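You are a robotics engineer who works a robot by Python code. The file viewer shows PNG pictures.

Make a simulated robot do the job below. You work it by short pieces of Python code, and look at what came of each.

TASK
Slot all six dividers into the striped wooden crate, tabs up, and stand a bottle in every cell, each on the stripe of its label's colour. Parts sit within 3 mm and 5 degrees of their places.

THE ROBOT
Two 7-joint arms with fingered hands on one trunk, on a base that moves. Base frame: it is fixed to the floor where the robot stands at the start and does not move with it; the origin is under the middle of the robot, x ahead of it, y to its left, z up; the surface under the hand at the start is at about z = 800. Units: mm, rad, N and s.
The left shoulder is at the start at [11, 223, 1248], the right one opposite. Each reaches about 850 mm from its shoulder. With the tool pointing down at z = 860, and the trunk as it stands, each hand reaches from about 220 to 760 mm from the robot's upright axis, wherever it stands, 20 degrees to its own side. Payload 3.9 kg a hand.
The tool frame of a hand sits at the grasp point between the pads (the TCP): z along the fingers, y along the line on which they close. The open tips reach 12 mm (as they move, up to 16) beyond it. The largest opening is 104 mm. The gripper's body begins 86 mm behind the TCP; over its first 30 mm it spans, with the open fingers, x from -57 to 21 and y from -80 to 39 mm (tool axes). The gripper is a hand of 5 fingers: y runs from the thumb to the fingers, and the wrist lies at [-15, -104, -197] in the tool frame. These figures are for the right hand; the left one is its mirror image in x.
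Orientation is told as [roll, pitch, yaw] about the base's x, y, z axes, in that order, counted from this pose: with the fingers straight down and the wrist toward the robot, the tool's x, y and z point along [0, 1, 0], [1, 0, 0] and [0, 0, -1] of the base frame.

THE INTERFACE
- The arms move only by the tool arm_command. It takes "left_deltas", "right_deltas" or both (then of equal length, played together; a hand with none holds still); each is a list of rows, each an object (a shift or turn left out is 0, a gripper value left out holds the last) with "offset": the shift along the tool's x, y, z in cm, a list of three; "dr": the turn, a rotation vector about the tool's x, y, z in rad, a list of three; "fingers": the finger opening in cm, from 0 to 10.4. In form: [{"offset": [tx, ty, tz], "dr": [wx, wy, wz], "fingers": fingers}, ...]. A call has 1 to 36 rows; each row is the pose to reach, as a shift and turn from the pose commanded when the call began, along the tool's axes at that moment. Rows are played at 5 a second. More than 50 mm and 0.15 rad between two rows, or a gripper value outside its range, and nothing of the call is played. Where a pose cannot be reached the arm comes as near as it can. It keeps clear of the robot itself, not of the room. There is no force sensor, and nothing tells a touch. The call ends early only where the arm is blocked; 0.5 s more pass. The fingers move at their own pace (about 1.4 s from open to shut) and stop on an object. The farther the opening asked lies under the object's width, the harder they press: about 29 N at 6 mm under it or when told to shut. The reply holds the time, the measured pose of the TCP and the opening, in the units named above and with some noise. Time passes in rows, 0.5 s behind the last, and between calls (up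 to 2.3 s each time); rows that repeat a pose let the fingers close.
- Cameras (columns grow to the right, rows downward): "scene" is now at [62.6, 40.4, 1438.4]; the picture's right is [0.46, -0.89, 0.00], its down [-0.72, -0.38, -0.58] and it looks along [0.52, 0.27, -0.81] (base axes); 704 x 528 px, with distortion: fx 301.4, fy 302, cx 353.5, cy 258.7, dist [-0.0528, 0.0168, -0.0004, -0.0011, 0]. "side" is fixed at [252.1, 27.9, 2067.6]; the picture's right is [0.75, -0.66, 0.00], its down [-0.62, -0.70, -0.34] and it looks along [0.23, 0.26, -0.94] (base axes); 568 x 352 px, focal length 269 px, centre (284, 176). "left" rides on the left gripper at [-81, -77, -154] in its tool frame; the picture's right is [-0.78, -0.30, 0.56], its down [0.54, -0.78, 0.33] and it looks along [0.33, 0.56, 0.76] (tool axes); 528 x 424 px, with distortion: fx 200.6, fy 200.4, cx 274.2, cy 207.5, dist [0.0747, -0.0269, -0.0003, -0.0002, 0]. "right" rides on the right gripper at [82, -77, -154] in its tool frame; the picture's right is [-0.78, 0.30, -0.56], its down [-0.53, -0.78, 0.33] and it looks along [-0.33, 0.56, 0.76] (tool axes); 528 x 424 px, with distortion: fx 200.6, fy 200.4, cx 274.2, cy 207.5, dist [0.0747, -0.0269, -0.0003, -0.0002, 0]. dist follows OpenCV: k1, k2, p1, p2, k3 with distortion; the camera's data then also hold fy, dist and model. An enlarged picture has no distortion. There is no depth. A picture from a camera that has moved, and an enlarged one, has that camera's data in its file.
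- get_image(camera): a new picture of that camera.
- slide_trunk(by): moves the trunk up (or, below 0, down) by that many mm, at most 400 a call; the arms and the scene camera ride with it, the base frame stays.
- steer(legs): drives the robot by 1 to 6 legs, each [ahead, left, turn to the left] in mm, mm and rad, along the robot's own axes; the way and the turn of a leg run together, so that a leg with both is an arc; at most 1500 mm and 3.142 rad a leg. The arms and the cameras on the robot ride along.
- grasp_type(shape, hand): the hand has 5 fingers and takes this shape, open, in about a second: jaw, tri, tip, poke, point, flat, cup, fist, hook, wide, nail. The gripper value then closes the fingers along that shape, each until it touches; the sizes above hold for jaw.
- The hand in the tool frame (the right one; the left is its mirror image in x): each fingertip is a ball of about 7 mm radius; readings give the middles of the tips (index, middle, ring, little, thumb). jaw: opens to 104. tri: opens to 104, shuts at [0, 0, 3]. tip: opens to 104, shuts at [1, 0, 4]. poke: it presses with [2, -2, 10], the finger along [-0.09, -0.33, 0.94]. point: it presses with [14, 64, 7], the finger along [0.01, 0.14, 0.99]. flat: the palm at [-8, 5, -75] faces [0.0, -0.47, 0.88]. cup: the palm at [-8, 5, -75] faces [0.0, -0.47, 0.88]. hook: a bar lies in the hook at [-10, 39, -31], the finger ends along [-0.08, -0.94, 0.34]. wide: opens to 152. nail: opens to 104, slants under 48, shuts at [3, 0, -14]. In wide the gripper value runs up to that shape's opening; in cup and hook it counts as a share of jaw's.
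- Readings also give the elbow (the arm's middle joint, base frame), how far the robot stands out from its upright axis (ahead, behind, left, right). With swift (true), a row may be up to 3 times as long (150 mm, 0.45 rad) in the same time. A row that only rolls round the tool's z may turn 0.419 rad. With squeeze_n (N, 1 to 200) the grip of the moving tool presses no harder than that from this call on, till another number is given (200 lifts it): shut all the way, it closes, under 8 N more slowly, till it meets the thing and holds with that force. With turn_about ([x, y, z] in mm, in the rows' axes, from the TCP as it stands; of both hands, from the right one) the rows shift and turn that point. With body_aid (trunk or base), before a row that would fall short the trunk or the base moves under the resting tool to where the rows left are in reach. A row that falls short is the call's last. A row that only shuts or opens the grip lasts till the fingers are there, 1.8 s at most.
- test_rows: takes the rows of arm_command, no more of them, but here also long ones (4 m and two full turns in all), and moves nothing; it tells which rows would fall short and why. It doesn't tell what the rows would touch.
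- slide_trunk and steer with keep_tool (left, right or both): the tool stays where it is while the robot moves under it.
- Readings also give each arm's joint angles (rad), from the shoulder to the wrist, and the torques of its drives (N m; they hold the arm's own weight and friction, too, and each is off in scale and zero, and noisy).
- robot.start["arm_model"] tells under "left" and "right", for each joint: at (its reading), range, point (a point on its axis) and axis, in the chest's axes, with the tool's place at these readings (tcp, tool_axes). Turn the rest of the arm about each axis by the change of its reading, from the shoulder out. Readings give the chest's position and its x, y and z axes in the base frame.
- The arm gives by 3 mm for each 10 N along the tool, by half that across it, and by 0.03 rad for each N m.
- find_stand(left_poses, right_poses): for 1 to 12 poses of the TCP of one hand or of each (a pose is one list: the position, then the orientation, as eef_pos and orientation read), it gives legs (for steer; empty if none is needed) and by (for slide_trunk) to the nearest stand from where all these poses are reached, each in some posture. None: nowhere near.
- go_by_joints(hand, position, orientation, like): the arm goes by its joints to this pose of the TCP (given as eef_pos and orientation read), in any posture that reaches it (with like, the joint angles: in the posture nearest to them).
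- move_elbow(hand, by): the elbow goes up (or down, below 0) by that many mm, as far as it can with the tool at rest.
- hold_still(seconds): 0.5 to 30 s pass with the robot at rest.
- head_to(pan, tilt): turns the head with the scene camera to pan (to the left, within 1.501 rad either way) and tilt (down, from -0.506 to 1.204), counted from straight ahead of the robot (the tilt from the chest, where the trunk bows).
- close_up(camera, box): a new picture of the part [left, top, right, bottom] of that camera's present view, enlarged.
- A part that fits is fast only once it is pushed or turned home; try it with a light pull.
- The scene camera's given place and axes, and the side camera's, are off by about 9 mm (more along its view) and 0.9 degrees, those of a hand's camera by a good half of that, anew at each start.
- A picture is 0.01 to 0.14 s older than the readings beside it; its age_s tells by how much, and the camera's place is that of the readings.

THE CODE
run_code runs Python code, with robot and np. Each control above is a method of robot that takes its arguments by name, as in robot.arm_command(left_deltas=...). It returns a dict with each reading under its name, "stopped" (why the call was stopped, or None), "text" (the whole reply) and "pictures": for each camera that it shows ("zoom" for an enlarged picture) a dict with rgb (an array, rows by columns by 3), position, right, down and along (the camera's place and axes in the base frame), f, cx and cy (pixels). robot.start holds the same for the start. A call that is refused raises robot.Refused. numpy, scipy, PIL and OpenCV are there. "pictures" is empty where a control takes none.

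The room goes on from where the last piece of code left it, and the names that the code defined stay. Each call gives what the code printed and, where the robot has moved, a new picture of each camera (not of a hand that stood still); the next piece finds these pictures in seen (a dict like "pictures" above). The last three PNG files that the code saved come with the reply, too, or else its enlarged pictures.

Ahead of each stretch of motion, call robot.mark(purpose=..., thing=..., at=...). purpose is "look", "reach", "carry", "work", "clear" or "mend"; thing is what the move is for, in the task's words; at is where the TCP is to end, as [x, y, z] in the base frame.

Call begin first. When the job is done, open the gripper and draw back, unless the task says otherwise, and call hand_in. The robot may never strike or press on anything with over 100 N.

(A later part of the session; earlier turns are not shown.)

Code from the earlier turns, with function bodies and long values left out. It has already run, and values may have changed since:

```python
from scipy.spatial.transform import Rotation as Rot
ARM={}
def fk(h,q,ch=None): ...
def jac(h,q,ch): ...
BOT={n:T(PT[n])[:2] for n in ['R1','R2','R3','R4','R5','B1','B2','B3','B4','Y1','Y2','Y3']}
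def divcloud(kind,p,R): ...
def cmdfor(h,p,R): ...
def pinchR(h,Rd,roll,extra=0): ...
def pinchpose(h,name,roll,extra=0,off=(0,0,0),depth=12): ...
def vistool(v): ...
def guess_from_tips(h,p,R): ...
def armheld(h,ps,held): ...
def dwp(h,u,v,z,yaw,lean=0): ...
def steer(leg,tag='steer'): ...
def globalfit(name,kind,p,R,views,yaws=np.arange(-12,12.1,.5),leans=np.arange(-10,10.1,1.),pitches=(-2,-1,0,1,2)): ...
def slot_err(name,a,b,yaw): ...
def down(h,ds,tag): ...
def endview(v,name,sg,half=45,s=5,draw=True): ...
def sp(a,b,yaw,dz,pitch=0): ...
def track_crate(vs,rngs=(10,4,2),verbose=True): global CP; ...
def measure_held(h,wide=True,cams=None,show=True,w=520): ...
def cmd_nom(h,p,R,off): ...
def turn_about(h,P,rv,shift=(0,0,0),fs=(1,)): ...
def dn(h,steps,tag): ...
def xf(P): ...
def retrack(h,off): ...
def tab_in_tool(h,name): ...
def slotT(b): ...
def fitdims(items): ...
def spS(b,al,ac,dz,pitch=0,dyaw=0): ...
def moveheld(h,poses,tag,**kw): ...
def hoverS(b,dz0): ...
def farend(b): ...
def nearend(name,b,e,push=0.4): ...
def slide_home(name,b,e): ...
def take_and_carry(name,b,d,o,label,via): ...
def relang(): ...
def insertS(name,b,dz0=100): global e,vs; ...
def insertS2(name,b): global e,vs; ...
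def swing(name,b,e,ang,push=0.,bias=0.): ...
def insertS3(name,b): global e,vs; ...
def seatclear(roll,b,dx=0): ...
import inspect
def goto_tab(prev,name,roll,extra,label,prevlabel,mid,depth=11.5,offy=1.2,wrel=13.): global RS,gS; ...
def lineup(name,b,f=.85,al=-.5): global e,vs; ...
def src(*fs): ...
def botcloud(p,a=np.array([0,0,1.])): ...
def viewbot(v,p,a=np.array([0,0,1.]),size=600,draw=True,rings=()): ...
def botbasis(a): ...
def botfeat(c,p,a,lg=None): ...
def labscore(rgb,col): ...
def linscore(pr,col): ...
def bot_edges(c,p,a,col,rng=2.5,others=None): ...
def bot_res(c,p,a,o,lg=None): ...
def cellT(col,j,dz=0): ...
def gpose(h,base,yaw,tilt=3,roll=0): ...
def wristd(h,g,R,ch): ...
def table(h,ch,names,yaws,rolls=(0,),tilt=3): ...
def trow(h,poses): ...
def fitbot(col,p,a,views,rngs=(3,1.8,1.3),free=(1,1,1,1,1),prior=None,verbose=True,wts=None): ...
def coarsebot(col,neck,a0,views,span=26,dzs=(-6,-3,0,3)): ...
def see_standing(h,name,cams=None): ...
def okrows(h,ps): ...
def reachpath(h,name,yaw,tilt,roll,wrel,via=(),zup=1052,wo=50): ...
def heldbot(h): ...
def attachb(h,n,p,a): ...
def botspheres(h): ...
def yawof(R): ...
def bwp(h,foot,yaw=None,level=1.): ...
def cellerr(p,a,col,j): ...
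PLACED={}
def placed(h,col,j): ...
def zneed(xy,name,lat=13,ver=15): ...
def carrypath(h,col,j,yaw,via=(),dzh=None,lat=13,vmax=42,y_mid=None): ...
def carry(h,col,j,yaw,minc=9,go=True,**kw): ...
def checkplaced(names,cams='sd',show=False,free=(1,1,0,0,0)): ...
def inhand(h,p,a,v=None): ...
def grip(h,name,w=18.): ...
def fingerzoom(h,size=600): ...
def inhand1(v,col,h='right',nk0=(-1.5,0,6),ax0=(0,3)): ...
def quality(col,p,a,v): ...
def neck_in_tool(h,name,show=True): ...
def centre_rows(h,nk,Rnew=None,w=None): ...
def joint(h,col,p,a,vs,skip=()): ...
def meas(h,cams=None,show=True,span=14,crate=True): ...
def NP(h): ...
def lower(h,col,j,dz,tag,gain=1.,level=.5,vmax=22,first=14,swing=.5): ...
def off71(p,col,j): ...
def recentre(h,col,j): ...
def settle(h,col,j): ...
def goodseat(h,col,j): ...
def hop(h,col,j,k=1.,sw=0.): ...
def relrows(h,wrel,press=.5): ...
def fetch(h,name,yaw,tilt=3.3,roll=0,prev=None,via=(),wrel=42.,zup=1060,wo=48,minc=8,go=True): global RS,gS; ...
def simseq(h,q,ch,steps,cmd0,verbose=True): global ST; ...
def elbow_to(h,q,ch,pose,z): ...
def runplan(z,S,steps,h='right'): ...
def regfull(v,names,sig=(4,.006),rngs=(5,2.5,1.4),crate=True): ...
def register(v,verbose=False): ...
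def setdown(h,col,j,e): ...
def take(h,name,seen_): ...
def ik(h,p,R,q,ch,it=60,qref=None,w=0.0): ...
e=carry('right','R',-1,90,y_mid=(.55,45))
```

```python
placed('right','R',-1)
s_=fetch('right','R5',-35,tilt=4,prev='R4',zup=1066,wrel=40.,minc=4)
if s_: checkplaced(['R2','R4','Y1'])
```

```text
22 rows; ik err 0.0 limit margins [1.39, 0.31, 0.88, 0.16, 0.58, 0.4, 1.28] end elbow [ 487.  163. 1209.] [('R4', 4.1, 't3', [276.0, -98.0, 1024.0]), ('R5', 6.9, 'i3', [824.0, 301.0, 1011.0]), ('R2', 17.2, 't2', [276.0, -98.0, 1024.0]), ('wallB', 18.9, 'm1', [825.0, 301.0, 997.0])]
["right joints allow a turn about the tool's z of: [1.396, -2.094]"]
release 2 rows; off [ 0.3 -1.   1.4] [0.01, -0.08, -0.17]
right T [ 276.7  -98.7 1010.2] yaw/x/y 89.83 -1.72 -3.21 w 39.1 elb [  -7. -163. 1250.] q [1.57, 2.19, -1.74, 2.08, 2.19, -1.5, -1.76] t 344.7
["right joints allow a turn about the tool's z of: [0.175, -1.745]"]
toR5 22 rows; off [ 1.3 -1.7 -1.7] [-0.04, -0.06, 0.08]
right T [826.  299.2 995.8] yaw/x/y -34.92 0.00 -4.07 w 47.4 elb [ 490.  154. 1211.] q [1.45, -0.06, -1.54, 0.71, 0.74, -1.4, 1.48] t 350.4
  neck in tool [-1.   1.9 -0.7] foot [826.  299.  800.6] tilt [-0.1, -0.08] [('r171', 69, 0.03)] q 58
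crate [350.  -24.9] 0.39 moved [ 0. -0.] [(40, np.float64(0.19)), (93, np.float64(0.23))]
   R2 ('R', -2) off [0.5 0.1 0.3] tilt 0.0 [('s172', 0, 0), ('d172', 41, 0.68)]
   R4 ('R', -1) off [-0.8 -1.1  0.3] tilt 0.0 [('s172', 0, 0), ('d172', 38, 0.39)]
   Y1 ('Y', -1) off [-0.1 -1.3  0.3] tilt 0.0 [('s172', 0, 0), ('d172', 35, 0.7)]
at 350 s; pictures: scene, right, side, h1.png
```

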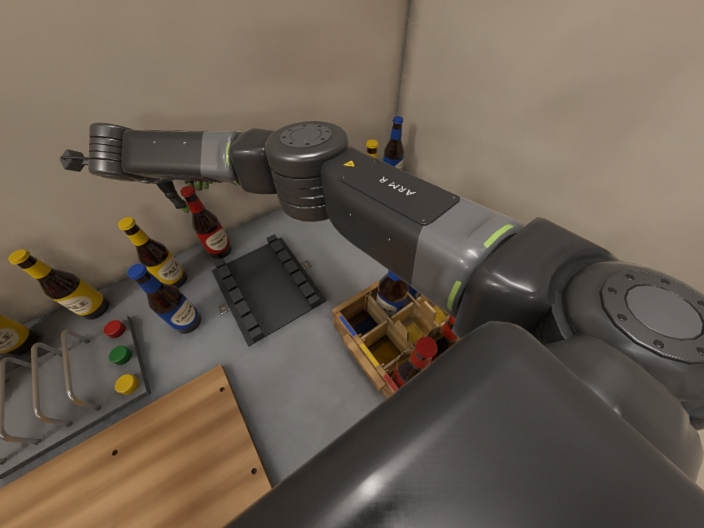

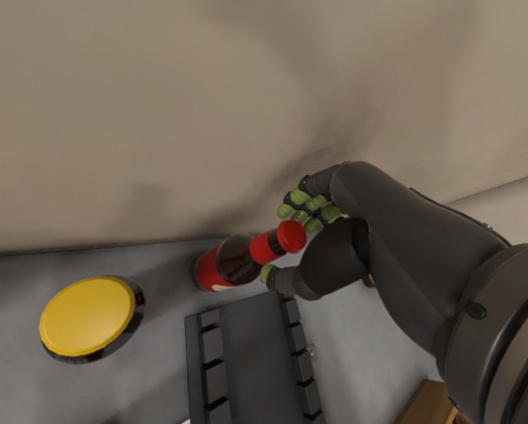

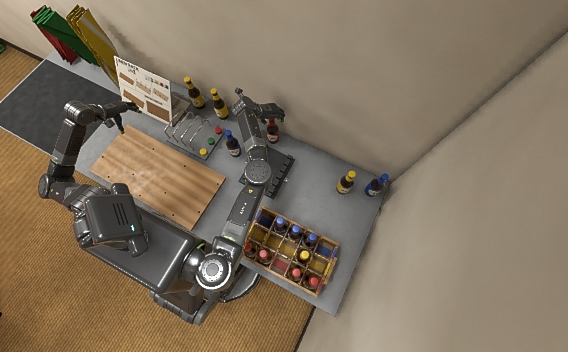

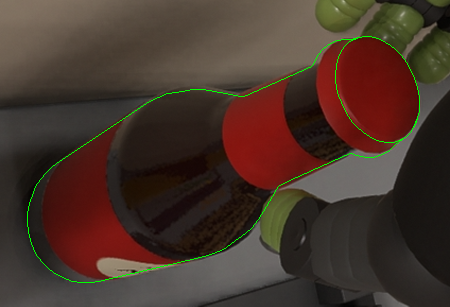

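```python
exec(inspect.getsource(checkplaced).replace("sum(i[1] for i in fitbot.info)>20","sum(i[1] for i in fitbot.info if i[0][0]!='d')>25"))
for k,o_ in (('Y1',(-1.15,-.9)),('R4',(-1.8,-.8)),('R2',(-.4,.4))): BOT[k]=cellT(*PLACED[k])[:2]+o_
if take('right','R5',s_):
    e=carry('right','R',0,90,y_mid=(.6,48)); print(setdown('right','R',0,e))
```

```text
["right joints allow a turn about the tool's z of: [0.175, -1.745]"]
close 1 rows; off [ 1.  -1.5 -2.1] [-0.26, -0.18, 0.19]
right T [825.7 299.4 995.4] yaw/x/y -34.81 -0.11 -4.30 w 20.2 elb [ 489.  155. 1209.] q [1.45, -0.06, -1.54, 0.71, 0.74, -1.4, 1.48] t 351.7
  neck in tool [-0.3  4.2 -1. ] foot [827.2 299.9 800.3] tilt [0.26, -0.28] [('r173', 62, 0.04)] q 49
   20.2 [[7.9, 19.5, 4.1], [-11.1, 18.2, 3.9], [-28.3, 14.1, -0.3], [-43.1, 14.9, -12.0], [1.0, -15.2, 2.3]]
foot heights [(0, 854), (409, 1045), (544, 1045), (636, 956)] hover 934
24 rows; ik err 0.0 limit margins [1.23, 0.33, 1.04, 0.22, 0.33, 0.28, 1.54] end elbow [   6. -170. 1228.] [('held-R3', 14.1, '', [308.0, -9.0, 1191.0]), ('held-rack', 15.5, '', [824.0, 301.0, 1021.0]), ('held-R4', 16.0, '', [278.0, -27.0, 1133.0]), ('held-B1', 24.9, '', [376.0, 32.0, 1247.0])]
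4 rows; ik err 0.0 limit margins [1.23, 0.36, 0.73, 0.19, 0.42, 0.31, 1.47] end elbow [  -9. -161. 1225.] [('R3', 8.7, 'm2', [278.0, -27.0, 1008.0]), ('R4', 10.2, 't2', [278.0, -27.0, 1008.0]), ('Y1', 53.1, 't2', [278.0, -27.0, 1008.0]), ('B2', 76.5, 'l2', [278.0, -27.0, 1008.0])]
["right joints allow a turn about the tool's z of: [1.047, -1.92]"]
carryR5 24 rows; off [0.3 0.5 0.3] [-0.33, 0.06, 0.16]
right T [ 278.4  -26.5 1132.9] yaw/x/y 90.16 0.06 -3.67 w 18.0 elb [   6. -172. 1234.] q [1.72, 2.14, -1.37, 2.28, 2.44, -1.7, -1.25] t 357.7
[[5.5, 16.4, 3.5], [-11.1, 17.2, 3.7], [-28.3, 12.8, -0.1], [-42.6, 13.8, -11.6], [-0.4, -16.1, 3.1]]
  q 51 edges [69, 52] marks [31, 66] others 7 med [0.06, 0.06] sd [0.09, 0.08, 0.16] dv [-1.5 -1.3  0.3] joint-hand [-0.2  0.4  0.1]
  by hand camera: neck [-1.5  2.4  0.4] axis [-0.24, 2.62] w 18.0 [[5.5, 16.4, 3.5], [-11.1, 17.2, 3.7], [-28.3, 12.8, -0.1], [-42.6, 13.8, -11.6], [-0.4, -16.1, 3.1]]
  foot - cell [  0.4   4.5 125.9] tilt [0.32, -1.01]
["right joints allow a turn about the tool's z of: [0.873, -1.745]"]
enter 6 rows; off [-0.8 -0.7 -1.4] [-0.17, 0.11, 0.16]
right T [ 276.2  -29.2 1057.3] yaw/x/y 90.16 0.06 -3.67 w 18.2 elb [ -11. -160. 1229.] q [1.69, 2.2, -1.63, 2.32, 2.25, -1.55, -1.44] t 359.3
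  q 46 edges [66, 19] marks [14, 62] others 7 med [0.09, 0.04] sd [0.11, 0.14, 0.16] dv [ 0.2 -0.5  0.1] joint-hand [-0.1  1.  -0.3]
  by hand camera: neck [-1.2  2.6  0.5] axis [-0.52, 2.85] w 18.2 [[6.7, 17.8, 4.2], [-11.4, 17.1, 2.9], [-28.3, 12.8, -0.1], [-42.6, 13.8, -11.6], [0.4, -15.8, 2.4]]
  foot - cell [-3.6  2.7 49.5] tilt [0.61, -0.91]
["right joints allow a turn about the tool's z of: [0.873, -1.92]"]
set 5 rows; off [-1.4 -0.5  0.2] [-0.06, -0.11, -0.03]
right T [ 277.   -29.1 1008.7] yaw/x/y 89.97 -0.23 -3.67 w 18.2 elb [  -8. -159. 1225.] q [1.68, 2.2, -1.83, 2.3, 2.12, -1.43, -1.53] t 360.6
  q 36 edges [59, 14] marks [10, 60] others 7 med [0.11, 0.05] sd [0.17, 0.19, 0.15] dv [-1.3 -1.6  1.3] joint-hand [-1.7  1.9 -1.6]
  by hand camera: neck [-1.   2.7  0.4] axis [-0.44, 3.09] w 18.2 [[6.7, 17.8, 4.2], [-11.4, 17.1, 2.9], [-28.3, 12.8, -0.1], [-42.6, 13.8, -11.6], [0.4, -15.8, 2.4]]
  foot - cell [-0.6  0.8  0.5] tilt [0.17, -0.44]
  off the middle 1.2 ok
done
at 361 s; pictures: scene, right, side, h1.png
```

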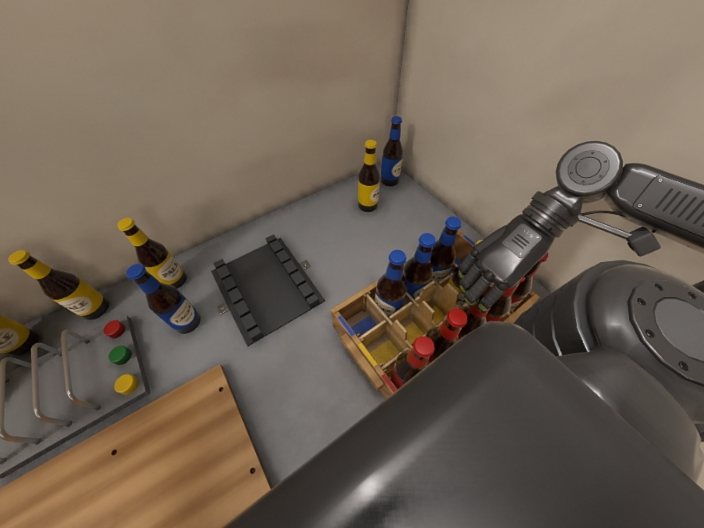

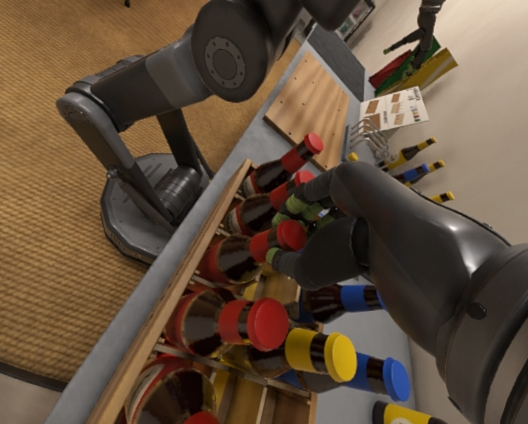

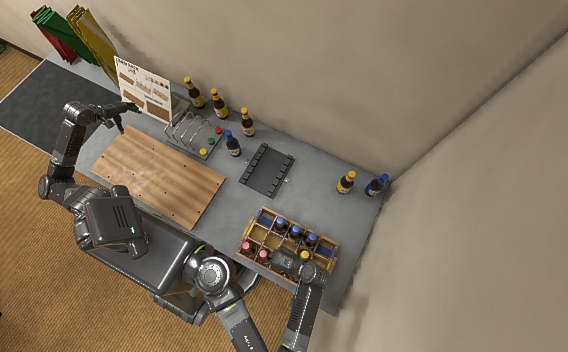

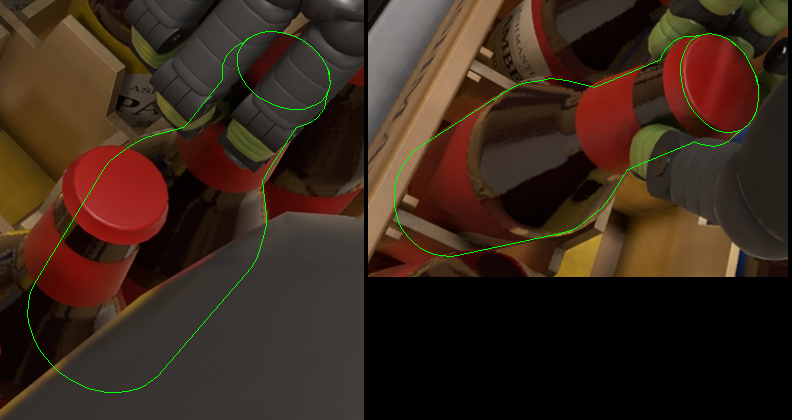

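```python
s_=fetch('right','Y2',-8,prev='R5',zup=1066,wrel=39.,minc=4)
if s_:
    checkplaced(['R2','R4','R5','R3'])
    if take('right','Y2',s_):
        e=carry('right','Y',-2,0,via=[(490,-167)]); print(setdown('right','Y',-2,e))
```

```text
18 rows; ik err 0.0 limit margins [1.26, 0.36, 0.8, 0.18, 0.63, 0.48, 1.51] end elbow [ 322. -175. 1240.] [('R5', 2.6, 'i3', [278.0, -27.0, 1024.0]), ('Y2', 7.0, 'i3', [733.0, -132.0, 1012.0]), ('R3', 15.4, 'm2', [278.0, -27.0, 1024.0]), ('R4', 17.1, 't2', [278.0, -27.0, 1024.0])]
["right joints allow a turn about the tool's z of: [0.873, -1.92]"]
release 2 rows; off [ 0.6 -0.2 -0.4] [0.31, 0.04, -0.03]
right T [ 278.5  -27.6 1007.4] yaw/x/y 89.97 -0.23 -3.67 w 38.5 elb [  -6. -161. 1224.] q [1.68, 2.2, -1.83, 2.3, 2.12, -1.42, -1.53] t 362.1
["right joints allow a turn about the tool's z of: [2.094, -1.222]"]
toY2 18 rows; off [-0.1  0.7 -1.4] [0.13, 0.07, -0.04]
right T [ 733.5 -131.4  996.1] yaw/x/y -8.04 0.11 -3.21 w 46.8 elb [ 322. -172. 1241.] q [1.56, 1.14, -1.74, 1.35, 1.28, -0.75, 0.52] t 366.8
  neck in tool [-1.7  1.8 -1. ] foot [ 735.2 -133.6  801.1] tilt [-0.06, 0.01] [('r177', 74, 0.02)] q 66
crate [349.9 -24.9] 0.38 moved [-0. -0.] [(71, np.float64(0.15)), (53, np.float64(0.18))]
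   R2 ('R', -2) off [0.  0.7 0.3] tilt 0.0 [('s178', 36, 0.05), ('d178', 0, 0)]
   R4 ('R', -1) off [-1.6 -0.2  0.3] tilt 0.0 [('s178', 47, 0.07), ('d178', 0, 0)]
   R5 ('R', 0) off [-0.4  1.   0.3] tilt 0.0 [('s178', 41, 0.07), ('d178', 0, 0)]
   R3 ('R', 1) off [ 2.1 -0.4  0.3] tilt 0.0 [('s178', 38, 0.08), ('d178', 19, 0.54)]
["right joints allow a turn about the tool's z of: [2.094, -1.222]"]
close 1 rows; off [-0.3  0.3 -1.4] [0.11, -0.04, -0.04]
right T [ 733.3 -131.8  996.1] yaw/x/y -8.04 0.11 -3.32 w 17.2 elb [ 322. -172. 1241.] q [1.56, 1.14, -1.74, 1.35, 1.27, -0.74, 0.52] t 368.3
  neck in tool [-1.   2.5 -1.2] foot [ 735.5 -133.9  801.4] tilt [0.05, 0.17] [('r179', 68, 0.02)] q 61
   17.2 [[7.5, 16.3, 3.8], [-10.4, 17.7, 4.4], [-26.8, 10.0, 0.9], [-41.9, 12.4, -12.2], [0.5, -16.7, 1.8]]
foot heights [(0, 854), (247, 921), (374, 956), (386, 956)] hover 934
15 rows; ik err 0.0 limit margins [1.01, 0.25, 0.83, 0.27, 1.13, 0.55, 2.48] end elbow [ -26. -143. 1172.] [('held-Y1', 14.7, '', [349.0, -167.0, 1133.0]), ('held-R2', 15.5, '', [349.0, -167.0, 1133.0]), ('held-B3', 20.6, '', [431.0, -166.0, 1142.0]), ('held-S4', 25.3, '', [349.0, -167.0, 1133.0])]
4 rows; ik err 0.0 limit margins [0.96, 0.09, 0.73, 0.24, 1.17, 0.62, 2.79] end elbow [ -46. -119. 1152.] [('R2', 10.1, 't2', [349.0, -167.0, 1008.0]), ('Y1', 39.8, 'i2', [349.0, -167.0, 1008.0]), ('R4', 51.9, 't2', [349.0, -167.0, 1008.0]), ('B3', 52.6, 'i2', [349.0, -167.0, 1008.0])]
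["right joints allow a turn about the tool's z of: [3.316, -3.142]"]
carryY2 15 rows; off [-1.6 -0.1 -1.4] [0.17, -0.08, -0.25]
right T [ 347.7 -166.8 1131.2] yaw/x/y -0.25 0.17 -3.38 w 17.4 elb [ -34. -139. 1182.] q [1.92, 2.33, -1.41, 2.24, 1.7, -1.35, -0.08] t 372.7
[[5.5, 16.2, 4.0], [-11.0, 15.9, 4.1], [-27.1, 9.6, 0.0], [-41.9, 12.4, -12.2], [-0.2, -18.0, 2.8]]
  q 57 edges [68, 79] marks [42, 61] others 7 med [0.04, 0.11] sd [0.08, 0.08, 0.19] dv [-0.5 -0.5 -1.1] joint-hand [0.  0.4 0.4]
  by hand camera: neck [-2.2  0.9  0.3] axis [-0.45, 2.85] w 17.4 [[5.5, 16.2, 4.0], [-11.0, 15.9, 4.1], [-27.1, 9.6, 0.0], [-41.9, 12.4, -12.2], [-0.2, -18.0, 2.8]]
  foot - cell [ -0.8   0.7 124.7] tilt [-0.5, -0.52]
["right joints allow a turn about the tool's z of: [0.698, -3.316]"]
enter 6 rows; off [ 0.2 -1.3 -1.9] [0.25, -0.16, -0.25]
right T [ 351.4 -167.4 1058.1] yaw/x/y -0.25 0.17 -3.38 w 16.9 elb [ -46. -120. 1168.] q [1.93, 2.41, -1.66, 2.26, 1.56, -1.16, -0.15] t 374.4
  q 45 edges [60, 61] marks [48, 61] others 7 med [0.06, 0.14] sd [0.09, 0.12, 0.2] dv [-0.1  0.2 -0.2] joint-hand [-0.   0.4  0.3]
  by hand camera: neck [-2.   1.3  0.3] axis [0.09, 3.16] w 16.9 [[7.2, 15.8, 4.1], [-11.0, 15.9, 4.1], [-27.1, 9.6, 0.0], [-41.9, 12.4, -12.2], [-0.5, -18.5, 2.2]]
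  foot - cell [ 2.1 -1.  52.1] tilt [-0.19, 0.01]
["right joints allow a turn about the tool's z of: [0.873, -3.316]"]
set 5 rows; off [-0.4  0.4  0.1] [0.2, -0.24, -0.25]
right T [ 349.6 -164.9 1007.1] yaw/x/y -0.25 0.11 -3.44 w 16.9 elb [ -56. -105. 1153.] q [1.96, 2.46, -1.85, 2.26, 1.46, -1.04, -0.2] t 376.6
  q 36 edges [55, 46] marks [28, 61] others 6 med [0.07, 0.16] sd [0.16, 0.16, 0.23] dv [-0.1 -0.2 -0.4] joint-hand [-0.2  0.3  0.1]
  by hand camera: neck [-1.9  1.2  0.2] axis [-0.47, 2.62] w 16.9 [[7.2, 15.8, 4.1], [-11.0, 15.9, 4.1], [-27.1, 9.6, 0.0], [-41.9, 12.4, -12.2], [1.3, -18.4, 3.0]]
  foot - cell [1.4 2.9 0.8] tilt [-0.76, -0.44]
  off the middle 3.0 NOT ok
["right joints allow a turn about the tool's z of: [0.873, -3.316]"]
hop 6 rows; off [-0.4 -1.7  1.3] [0.08, -0.13, -0.2]
right T [ 348.4 -169.6 1007.8] yaw/x/y -0.20 0.00 -3.32 w 16.9 elb [ -56. -109. 1157.] q [1.95, 2.46, -1.84, 2.24, 1.47, -1.04, -0.22] t 378.0
  q 36 edges [55, 46] marks [27, 61] others 7 med [0.09, 0.16] sd [0.13, 0.15, 0.21] dv [-0.6 -0.2 -0.7] joint-hand [-0.1  0.3  0.8]
  by hand camera: neck [-1.9  1.3  0.4] axis [0.22, 3.23] w 16.9 [[7.2, 15.8, 4.1], [-11.0, 15.9, 4.1], [-27.1, 9.6, 0.0], [-41.9, 12.4, -12.2], [1.3, -18.4, 3.0]]
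  foot - cell [-1.3 -3.3  0.4] tilt [-0.11, 0.2]
  off the middle 3.8 NOT ok
set
at 378 s; pictures: scene, right, side, h1.png
```

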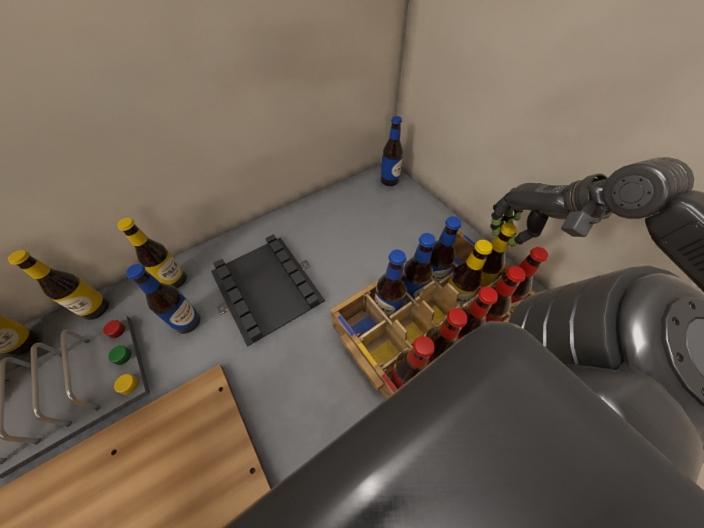

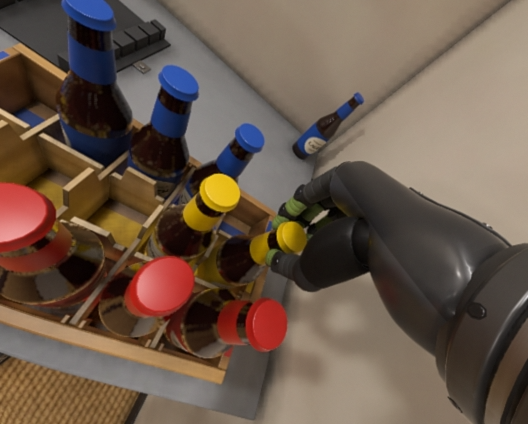

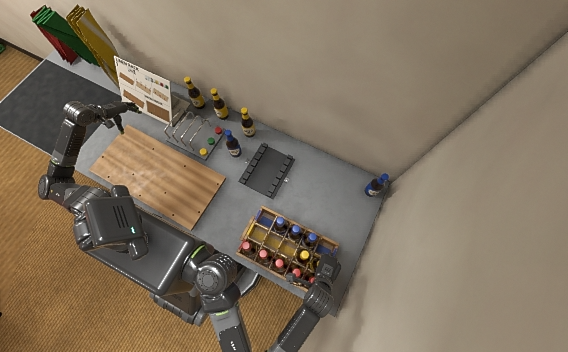

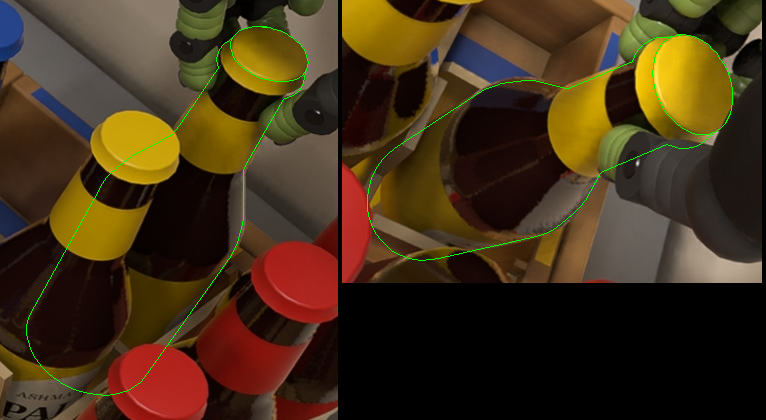

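```python
print(hop('right','Y',-2,.6,.4))
```

```text
["right joints allow a turn about the tool's z of: [0.873, -3.316]"]
hop 6 rows; off [-1.7 -0.4  0. ] [0.14, -0.18, -0.2]
right T [ 348.  -166.4 1006.3] yaw/x/y -0.20 0.06 -3.38 w 16.9 elb [ -56. -109. 1155.] q [1.96, 2.46, -1.84, 2.25, 1.46, -1.04, -0.21] t 379.3
  q 36 edges [56, 48] marks [28, 61] others 6 med [0.08, 0.16] sd [0.15, 0.19, 0.23] dv [ 0.2 -0.7 -0.1] joint-hand [0.2 0.5 0.7]
  by hand camera: neck [-2.3  1.3  0.3] axis [-0.01, 3.11] w 16.9 [[7.6, 15.1, 3.8], [-11.0, 15.9, 4.1], [-27.1, 9.6, 0.0], [-41.9, 12.4, -12.2], [0.1, -17.7, 2.9]]
  foot - cell [-0.1 -1.   0.4] tilt [-0.28, -0.06]
  off the middle 1.3 ok
True
at 379 s; pictures: scene, side, h1.png
```

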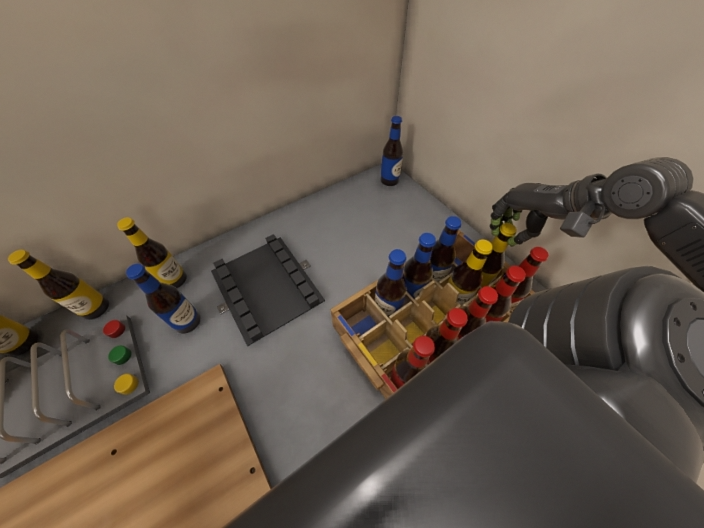

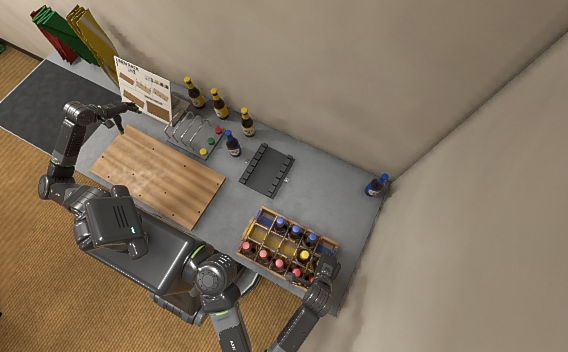

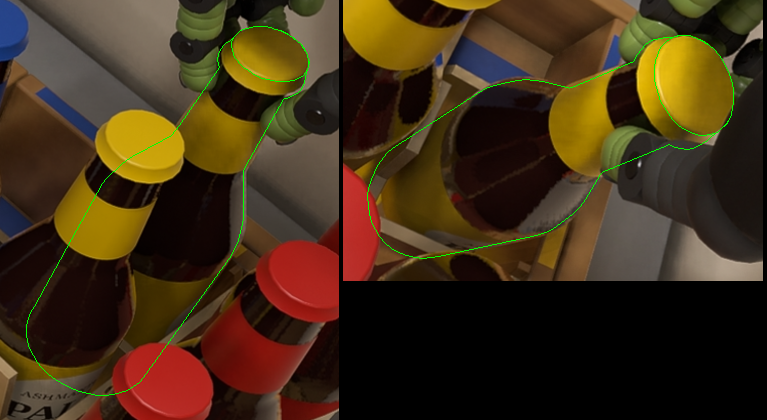

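```python
def setdown(h,col,j,e):
    if e is None: return 'not carried'
    if np.abs(e[:2]).max()>9 or meas.q<26 or meas.nk[2]>11: return 'hover'
    sw=.2 if meas.nk[2]>7 else .55
    lower(h,col,j,52,'enter',gain=.8,swing=sw,level=.4); p,a=meas(h); e=cellerr(p,a,col,j); setdown.e=e
    if not(np.abs(e[:2]).max()<6.2 and abs(e[2]-52)<3.8 and meas.q>20): return 'enter'
    lower(h,col,j,-.8,'set',gain=.6,swing=sw,level=.3); p,a=meas(h); e=cellerr(p,a,col,j); setdown.e=e
    if goodseat(h,col,j): return 'done'
    return 'done' if meas.q>16 and e[2]<3 and hop(h,col,j,.7,.3) else 'set'
s_=fetch('right','B4',-35,tilt=4,prev='Y2',zup=1064,wrel=41.,minc=4)
if s_:
    checkplaced(['Y2','Y1'])
    if take('right','B4',s_):
        e=carry('right','B',-2,0,via=[(700,-235),(500,-175)]); print(setdown('right','B',-2,e))
```

```text
16 rows; ik err 0.0 limit margins [1.01, 0.12, 0.6, 0.24, 1.32, 0.86, 2.29] end elbow [ 394. -122. 1243.] [('Y2', 4.5, 't3', [350.0, -166.0, 1021.0]), ('B4', 6.8, 'i3', [785.0, -259.0, 1011.0]), ('R2', 15.6, 't2', [350.0, -166.0, 1021.0]), ('wallR', 21.1, 'l2', [786.0, -260.0, 997.0])]
["right joints allow a turn about the tool's z of: [0.873, -3.316]"]
release 1 rows; off [-1.4 -0.8 -0.9] [0.08, -0.35, -0.08]
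right T [ 348.3 -166.9 1005.4] yaw/x/y -0.08 0.00 -3.55 w 40.5 elb [ -56. -109. 1155.] q [1.96, 2.46, -1.85, 2.25, 1.46, -1.04, -0.21] t 380.7
["right joints allow a turn about the tool's z of: [0.524, -0.349]"]
toB4 16 rows; off [ 1.  -2.5  0.2] [0.07, 0.01, -0.15]
right T [ 786.8 -262.1  997.7] yaw/x/y -35.15 0.06 -3.95 w 46.9 elb [ 397. -118. 1245.] q [1.57, 0.85, -1.92, 0.64, 1.48, -0.72, 0.58] t 385.1
  neck in tool [-0.9  0.3  1. ] foot [ 787.  -261.3  799.9] tilt [-0.06, -0.02] [('r185', 76, 0.03)] q 62
crate [349.9 -24.9] 0.38 moved [-0.  0.] [(61, np.float64(0.11)), (64, np.float64(0.25))]
   Y2 ('Y', -2) off [-0.2 -0.7  0.3] tilt 0.0 [('s186', 50, 0.13), ('d186', 49, 0.41)]
   Y1 ('Y', -1) off [-1.2 -0.8  0.3] tilt 0.0 [('s186', 62, 0.09), ('d186', 1, 0.26)]
["right joints allow a turn about the tool's z of: [0.524, -0.349]"]
close 1 rows; off [ 0.8 -2.7 -0.3] [0.07, 0.01, -0.26]
right T [ 786.6 -262.4  997.2] yaw/x/y -35.26 0.06 -3.95 w 18.5 elb [ 397. -118. 1245.] q [1.57, 0.85, -1.92, 0.64, 1.48, -0.72, 0.58] t 386.4
  neck in tool [-0.7  2.4  0.2] foot [ 787.5 -263.4  800.3] tilt [0.28, 0.22] [('r187', 72, 0.03)] q 59
   18.5 [[7.7, 16.8, 4.0], [-12.5, 16.1, 4.1], [-27.0, 10.7, 2.0], [-43.2, 13.2, -12.3], [-0.2, -15.5, 2.8]]
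foot heights [(0, 854), (90, 878), (299, 935), (365, 953), (377, 953)] hover 931
15 rows; ik err 0.0 limit margins [0.76, 0.45, 0.6, 0.34, 1.31, 0.53, 2.32] end elbow [  44. -178. 1161.] [('held-Y2', 14.7, '', [421.0, -166.0, 1129.0]), ('held-B3', 15.1, '', [421.0, -166.0, 1129.0]), ('wallR', 25.2, 'l1', [786.0, -260.0, 1009.0]), ('held-S4', 41.2, '', [421.0, -166.0, 1129.0])]
4 rows; ik err 0.0 limit margins [0.78, 0.29, 0.56, 0.32, 1.35, 0.6, 2.94] end elbow [  19. -160. 1145.] [('Y2', 10.1, 't2', [421.0, -166.0, 1008.0]), ('B3', 41.0, 'i2', [421.0, -166.0, 1008.0]), ('Y1', 51.0, 't2', [421.0, -166.0, 1008.0]), ('R2', 79.9, 't2', [421.0, -166.0, 1008.0])]
["right joints allow a turn about the tool's z of: [1.396, -1.92]"]
carryB4 15 rows; off [ 0.6 -3.6 -3.7] [-0.0, -0.01, -0.08]
right T [ 421.3 -169.7 1125.7] yaw/x/y -0.08 0.00 -4.01 w 16.5 elb [  43. -174. 1164.] q [2.19, 2.12, -1.67, 2.16, 1.51, -1.39, 0.05] t 390.6
[[6.7, 16.6, 4.1], [-10.9, 17.2, 4.4], [-27.0, 10.7, 2.0], [-43.2, 13.2, -12.3], [0.3, -17.3, 1.5]]
  q 57 edges [69, 81] marks [29, 56] others 8 med [0.05, 0.04] sd [0.08, 0.08, 0.23] dv [-0.9  0.2  0.9] joint-hand [-0.   0.1 -0.2]
  by hand camera: neck [-0.9  1.5  2.1] axis [-1.02, 3.51] w 16.5 [[6.7, 16.6, 4.1], [-10.9, 17.2, 4.4], [-27.0, 10.7, 2.0], [-43.2, 13.2, -12.3], [0.3, -17.3, 1.5]]
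  foot - cell [  0.9   2.4 117.6] tilt [-0.43, -1.17]
["right joints allow a turn about the tool's z of: [1.745, -2.618]"]
enter 6 rows; off [ 1.  -1.3  0.4] [-0.3, -0.26, -0.06]
right T [ 421.9 -166.9 1064.1] yaw/x/y -0.07 -0.51 -4.18 w 17.0 elb [  23. -161. 1146.] q [2.16, 2.21, -1.84, 2.19, 1.4, -1.23, 0.0] t 392.2
  q 45 edges [60, 60] marks [24, 56] others 7 med [0.06, 0.04] sd [0.09, 0.12, 0.23] dv [-0.9  1.2  0.8] joint-hand [-0.  -0.2 -0.5]
  by hand camera: neck [-1.   1.4  2.1] axis [-1.63, 4.0] w 17.0 [[6.7, 16.6, 4.1], [-10.9, 17.2, 4.4], [-27.0, 10.7, 2.0], [-43.2, 13.2, -12.3], [0.3, -17.3, 1.5]]
  foot - cell [-0.   3.4 55.5] tilt [-0.01, -1.2]
["right joints allow a turn about the tool's z of: [2.443, -3.316]"]
set 5 rows; off [-0.1  1.   1.1] [-0.14, -0.32, -0.24]
right T [ 420.8 -164.7 1008.5] yaw/x/y -0.24 -0.51 -4.24 w 17.0 elb [  11. -149. 1135.] q [2.16, 2.27, -2.01, 2.18, 1.3, -1.08, -0.04] t 393.5
  q 32 edges [43, 46] marks [21, 55] others 6 med [0.06, 0.04] sd [0.21, 0.29, 0.26] dv [0.2 1.2 1.1] joint-hand [-0.3 -0.5 -0.3]
  by hand camera: neck [-0.8  1.3  1.6] axis [-1.06, 3.96] w 17.0 [[6.7, 16.6, 4.1], [-10.9, 17.2, 4.4], [-27.0, 10.7, 2.0], [-43.2, 13.2, -12.3], [-0.2, -18.0, 3.1]]
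  foot - cell [0.5 3.6 1. ] tilt [-0.21, -0.62]
  off the middle 3.4 NOT ok
["right joints allow a turn about the tool's z of: [2.443, -3.316]"]
hop 6 rows; off [-0.1 -0.3  2.2] [-0.14, -0.32, -0.12]
right T [ 420.6 -168.  1009.1] yaw/x/y -0.12 -0.51 -4.24 w 17.0 elb [   9. -148. 1136.] q [2.16, 2.26, -2.01, 2.17, 1.31, -1.08, -0.04] t 394.8
  q 30 edges [41, 44] marks [19, 55] others 5 med [0.08, 0.05] sd [0.22, 0.3, 0.26] dv [-2.  -0.6 -0.4] joint-hand [-0.9  2.  -0.9]
  by hand camera: neck [-0.8  1.3  1.6] axis [-0.39, 4.01] w 17.0 [[6.7, 16.6, 4.1], [-10.9, 17.2, 4.4], [-27.0, 10.7, 2.0], [-43.2, 13.2, -12.3], [-0.2, -18.0, 3.1]]
  foot - cell [ 0.7 -1.5  0.6] tilt [-0.08, 0.06]
  off the middle 2.1 ok
done
at 395 s; pictures: scene, right, side, h1.png
```

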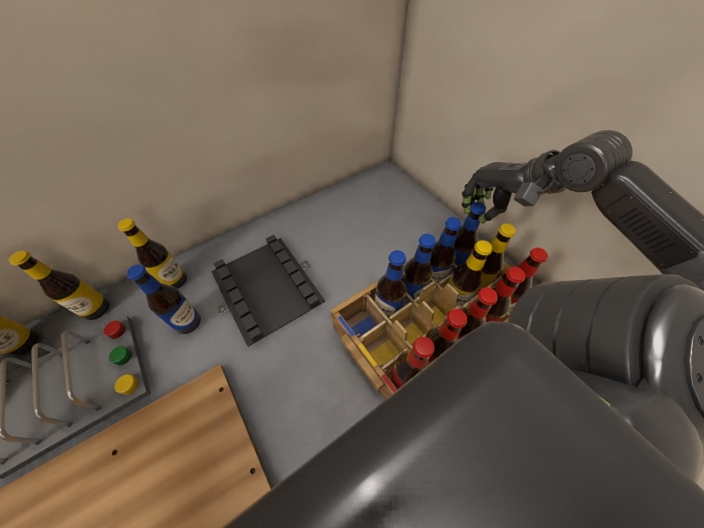

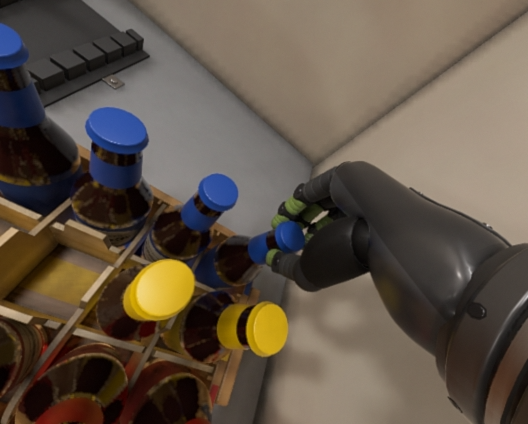

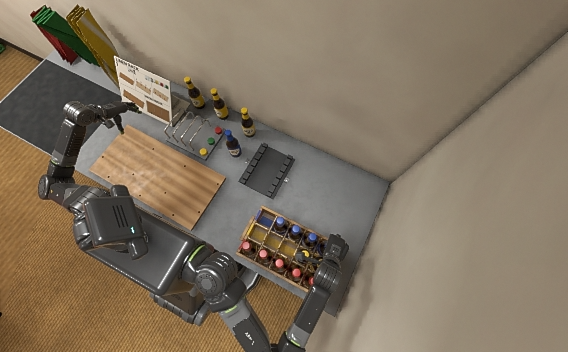

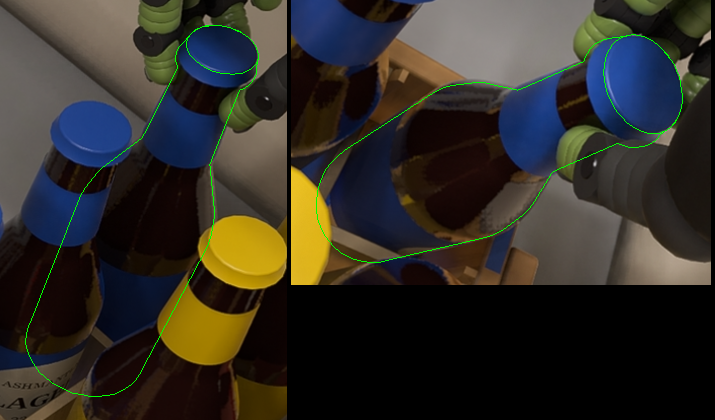

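```python
s_=fetch('right','Y3',15,prev='B4',zup=1066,wrel=41.,minc=4)
if s_:
    checkplaced(['B4','Y2','B3'])
    if take('right','Y3',s_):
        e=carry('right','Y',0,90,via=[(440,200),(351,112)],y_mid=(.7,85))
```

```text
22 rows; ik err 0.0 limit margins [0.78, 0.28, 0.39, 0.16, 1.48, 0.79, 1.67] end elbow [ 487.  172. 1253.] [('B4', 3.4, 'i3', [421.0, -168.0, 1022.0]), ('Y3', 6.8, 'i3', [800.0, 429.0, 1011.0]), ('Y2', 15.2, 't2', [421.0, -168.0, 1022.0]), ('B3', 26.9, 't3', [465.0, -97.0, 1065.0])]
["right joints allow a turn about the tool's z of: [2.443, -3.316]"]
release 2 rows; off [-0.7 -0.2  0.1] [-0.09, -0.2, -0.23]
right T [ 420.  -167.9 1006.5] yaw/x/y -0.23 -0.46 -4.13 w 37.4 elb [   8. -147. 1136.] q [2.15, 2.26, -2.02, 2.17, 1.3, -1.07, -0.04] t 396.3
["right joints allow a turn about the tool's z of: [0.698, -0.698]"]
toY3 22 rows; off [ 3.9 -4.2 -0.5] [-0.12, -0.23, -0.2]
right T [804.  425.4 997. ] yaw/x/y 14.80 -0.17 -3.50 w 48.3 elb [ 493.  158. 1225.] q [1.49, -0.07, -1.66, 0.81, 1.06, -0.92, 0.83] t 402.0
  neck in tool [ 2.7 -1.2 -0.2] foot [802.4 428.3 801.8] tilt [0.0, -0.02] [('r192', 73, 0.03)] q 66
crate [350.  -24.9] 0.39 moved [ 0. -0.] [(42, np.float64(0.11)), (73, np.float64(0.17))]
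   B4 ('B', -2) off [ 0.8 -2.1  0.3] tilt 0.0 [('s193', 0, 0), ('d193', 36, 0.26)]
   Y2 ('Y', -2) off [-0.2 -0.8  0.3] tilt 0.0 [('s193', 0, 0), ('d193', 45, 0.3)]
   B3 ('B', -1) off [0.9 0.5 0.3] tilt 0.0 [('s193', 0, 0), ('d193', 30, 0.25)]
["right joints allow a turn about the tool's z of: [0.698, -0.698]"]
centre 1 rows; off [ 2.4 -3.8 -0.9] [-0.12, -0.23, -0.2]
right T [800.4 427.2 997. ] yaw/x/y 14.80 -0.17 -3.50 w 48.3 elb [ 490.  161. 1224.] q [1.49, -0.07, -1.66, 0.83, 1.05, -0.92, 0.85] t 402.6
  neck in tool [-0.2  1.4  0.1] foot [802.5 426.8 801.5] tilt [0.05, -0.0] [('r194', 74, 0.02)] q 66
["right joints allow a turn about the tool's z of: [0.698, -0.698]"]
close 1 rows; off [ 1.9 -3.  -0.5] [-0.17, -0.25, -0.2]
right T [799.9 428.1 997.4] yaw/x/y 14.80 -0.23 -3.50 w 20.5 elb [ 490.  161. 1224.] q [1.49, -0.07, -1.66, 0.83, 1.05, -0.92, 0.85] t 404.0
  neck in tool [-1.1  3.4  0.2] foot [802.7 429.8 801.1] tilt [0.58, -0.19] [('r195', 69, 0.03)] q 63
   20.5 [[4.9, 18.8, 3.3], [-11.1, 18.1, 2.9], [-28.0, 14.0, 0.1], [-43.4, 16.3, -12.2], [0.1, -15.1, 2.3]]
foot heights [(0, 854), (428, 919), (553, 938), (678, 957), (690, 957)] hover 935
22 rows; ik err 9.6 limit margins [1.28, 0.33, 0.92, 0.06, 0.37, 0.47, 1.67] end elbow [  65. -194. 1292.] [('held-B2', 14.9, '', [347.0, -28.0, 1134.0]), ('held-R5', 16.3, '', [347.0, -28.0, 1134.0]), ('held-Y1', 16.4, '', [347.0, -28.0, 1134.0]), ('held-B5', 18.3, '', [702.0, 369.0, 1072.0])]
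4 rows; ik err 0.0 limit margins [1.67, 0.59, 1.08, 0.32, 0.41, 0.51, 1.42] end elbow [  67. -194. 1294.] [('B2', 8.5, 'l3', [347.0, -28.0, 1009.0]), ('Y1', 9.2, 't2', [347.0, -28.0, 1009.0]), ('B1', 33.0, 'l3', [347.0, -28.0, 1009.0]), ('R5', 38.4, 'i2', [347.0, -28.0, 1009.0])]
not moved
at 404 s; pictures: scene, right, side, h1.png
```

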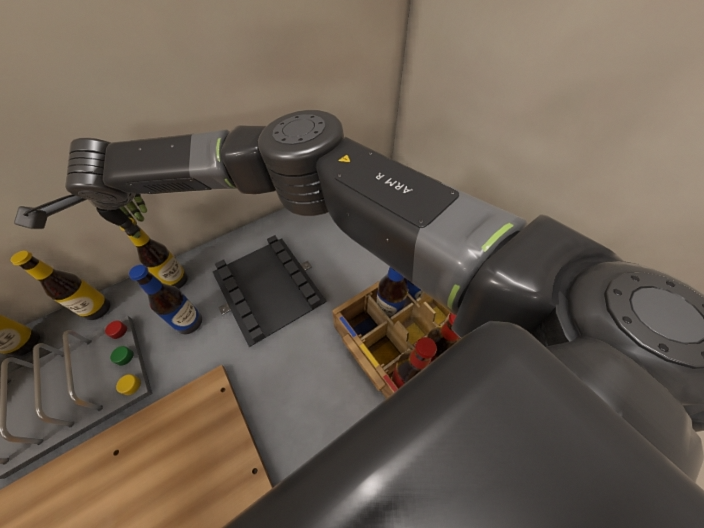

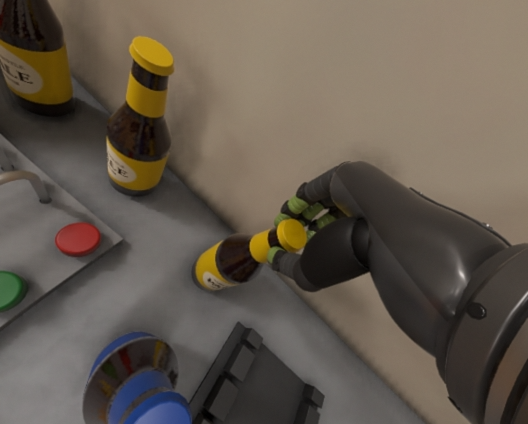

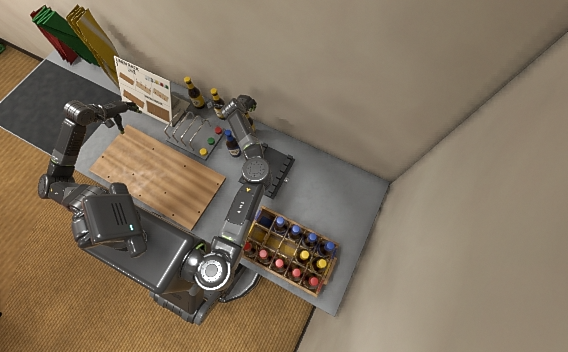

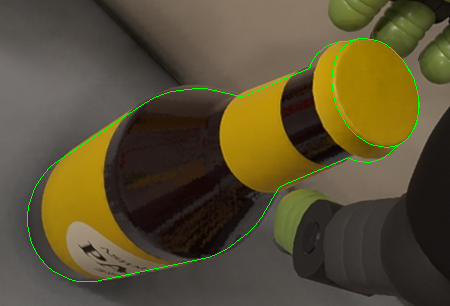

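```python
e=carry('right','Y',0,90,y_mid=(.6,65)); print(setdown('right','Y',0,e))
```

```text
foot heights [(0, 854), (469, 1045), (632, 1045), (640, 957)] hover 935
24 rows; ik err 0.0 limit margins [1.13, 0.33, 0.91, 0.35, 0.35, 0.23, 1.8] end elbow [  76. -199. 1242.] [('held-B2', 14.9, '', [347.0, -28.0, 1134.0]), ('held-R5', 16.3, '', [347.0, -28.0, 1134.0]), ('held-Y1', 16.4, '', [347.0, -28.0, 1134.0]), ('held-S3', 26.0, '', [347.0, -28.0, 1134.0])]
4 rows; ik err 0.0 limit margins [1.24, 0.61, 0.79, 0.32, 0.49, 0.39, 1.52] end elbow [  64. -196. 1244.] [('B2', 8.5, 'l3', [347.0, -28.0, 1009.0]), ('Y1', 9.2, 't2', [347.0, -28.0, 1009.0]), ('B1', 33.0, 'l3', [347.0, -28.0, 1009.0]), ('R5', 38.4, 'i2', [347.0, -28.0, 1009.0])]
["right joints allow a turn about the tool's z of: [1.222, -0.873]"]
carryY3 24 rows; off [1.4 0.2 0.5] [0.02, -0.17, -0.08]
right T [ 348.8  -27.9 1134.5] yaw/x/y 89.92 -0.17 -3.32 w 15.9 elb [  76. -201. 1242.] q [1.71, 1.91, -1.4, 2.16, 2.37, -1.61, -1.19] t 410.2
[[5.7, 15.9, 4.3], [-12.0, 15.8, 4.1], [-28.3, 9.8, -0.8], [-43.1, 11.8, -11.8], [0.3, -18.1, 3.3]]
  q 45 edges [70, 72] marks [51, 52] others 8 med [0.07, 0.08] sd [0.09, 0.08, 0.17] dv [-1.1 -1.1  0.8] joint-hand [ 0.   0.2 -0.3]
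  by hand camera: neck [-1.8  1.   3.4] axis [-0.42, 2.33] w 15.9 [[5.7, 15.9, 4.3], [-12.0, 15.8, 4.1], [-28.3, 9.8, -0.8], [-43.1, 11.8, -11.8], [0.3, -18.1, 3.3]]
  foot - cell [ -0.3   1.4 123.6] tilt [0.29, -0.81]
["right joints allow a turn about the tool's z of: [1.047, -2.443]"]
enter 6 rows; off [-0.8 -1.  -0.2] [0.17, -0.12, -0.08]
right T [ 346.2  -28.4 1062.1] yaw/x/y 89.92 -0.17 -3.32 w 15.9 elb [  64. -197. 1240.] q [1.66, 1.96, -1.62, 2.19, 2.24, -1.45, -1.36] t 411.8
  q 36 edges [52, 64] marks [35, 53] others 8 med [0.1, 0.13] sd [0.12, 0.14, 0.17] dv [-0.1 -0.9 -0.1] joint-hand [-0.2  0.3  0.2]
  by hand camera: neck [-1.7  0.9  3.6] axis [-0.57, 2.05] w 15.9 [[5.7, 15.9, 4.3], [-10.6, 16.1, 4.3], [-28.3, 9.8, -0.8], [-43.1, 11.8, -11.8], [0.3, -18.1, 3.3]]
  foot - cell [-3.3  1.2 51.4] tilt [0.46, -1.0]
["right joints allow a turn about the tool's z of: [1.047, -2.443]"]
set 5 rows; off [ 0.1 -0.3  0.4] [0.19, -0.06, -0.08]
right T [ 348.3  -26.9 1010.6] yaw/x/y 89.92 -0.17 -3.21 w 15.9 elb [  67. -196. 1248.] q [1.59, 1.94, -1.76, 2.18, 2.17, -1.3, -1.46] t 413.4
  q 35 edges [50, 44] marks [23, 54] others 8 med [0.06, 0.08] sd [0.2, 0.16, 0.16] dv [-1.4 -1.2 -0.3] joint-hand [-0.5  1.   0.7]
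  by hand camera: neck [-1.6  1.   3.3] axis [-0.94, 2.69] w 15.9 [[5.7, 15.9, 4.3], [-10.6, 16.1, 4.3], [-28.3, 9.8, -0.8], [-43.1, 11.8, -11.8], [0.3, -18.1, 3.3]]
  foot - cell [-3.   1.1  0.8] tilt [0.8, -0.31]
  off the middle 3.2 NOT ok
["right joints allow a turn about the tool's z of: [1.047, -2.443]"]
hop 6 rows; off [-0.6  0.6  1.7] [0.3, -0.17, -0.09]
right T [ 349.1  -26.5 1011.4] yaw/x/y 89.91 -0.29 -3.32 w 15.8 elb [  72. -200. 1246.] q [1.59, 1.93, -1.76, 2.17, 2.17, -1.3, -1.46] t 414.8
  q 35 edges [55, 45] marks [22, 55] others 8 med [0.09, 0.1] sd [0.17, 0.16, 0.16] dv [-1.8 -1.3 -0.6] joint-hand [-0.8  0.2  0.8]
  by hand camera: neck [-1.6  1.   3.4] axis [-0.36, 2.51] w 15.8 [[5.7, 15.9, 4.3], [-10.6, 16.1, 4.3], [-28.3, 9.8, -0.8], [-43.1, 11.8, -11.8], [0.3, -18.1, 3.3]]
  foot - cell [1.1 1.8 0.5] tilt [0.27, -0.57]
  off the middle 2.1 ok
done
at 415 s; pictures: scene, right, side, h1.png
```

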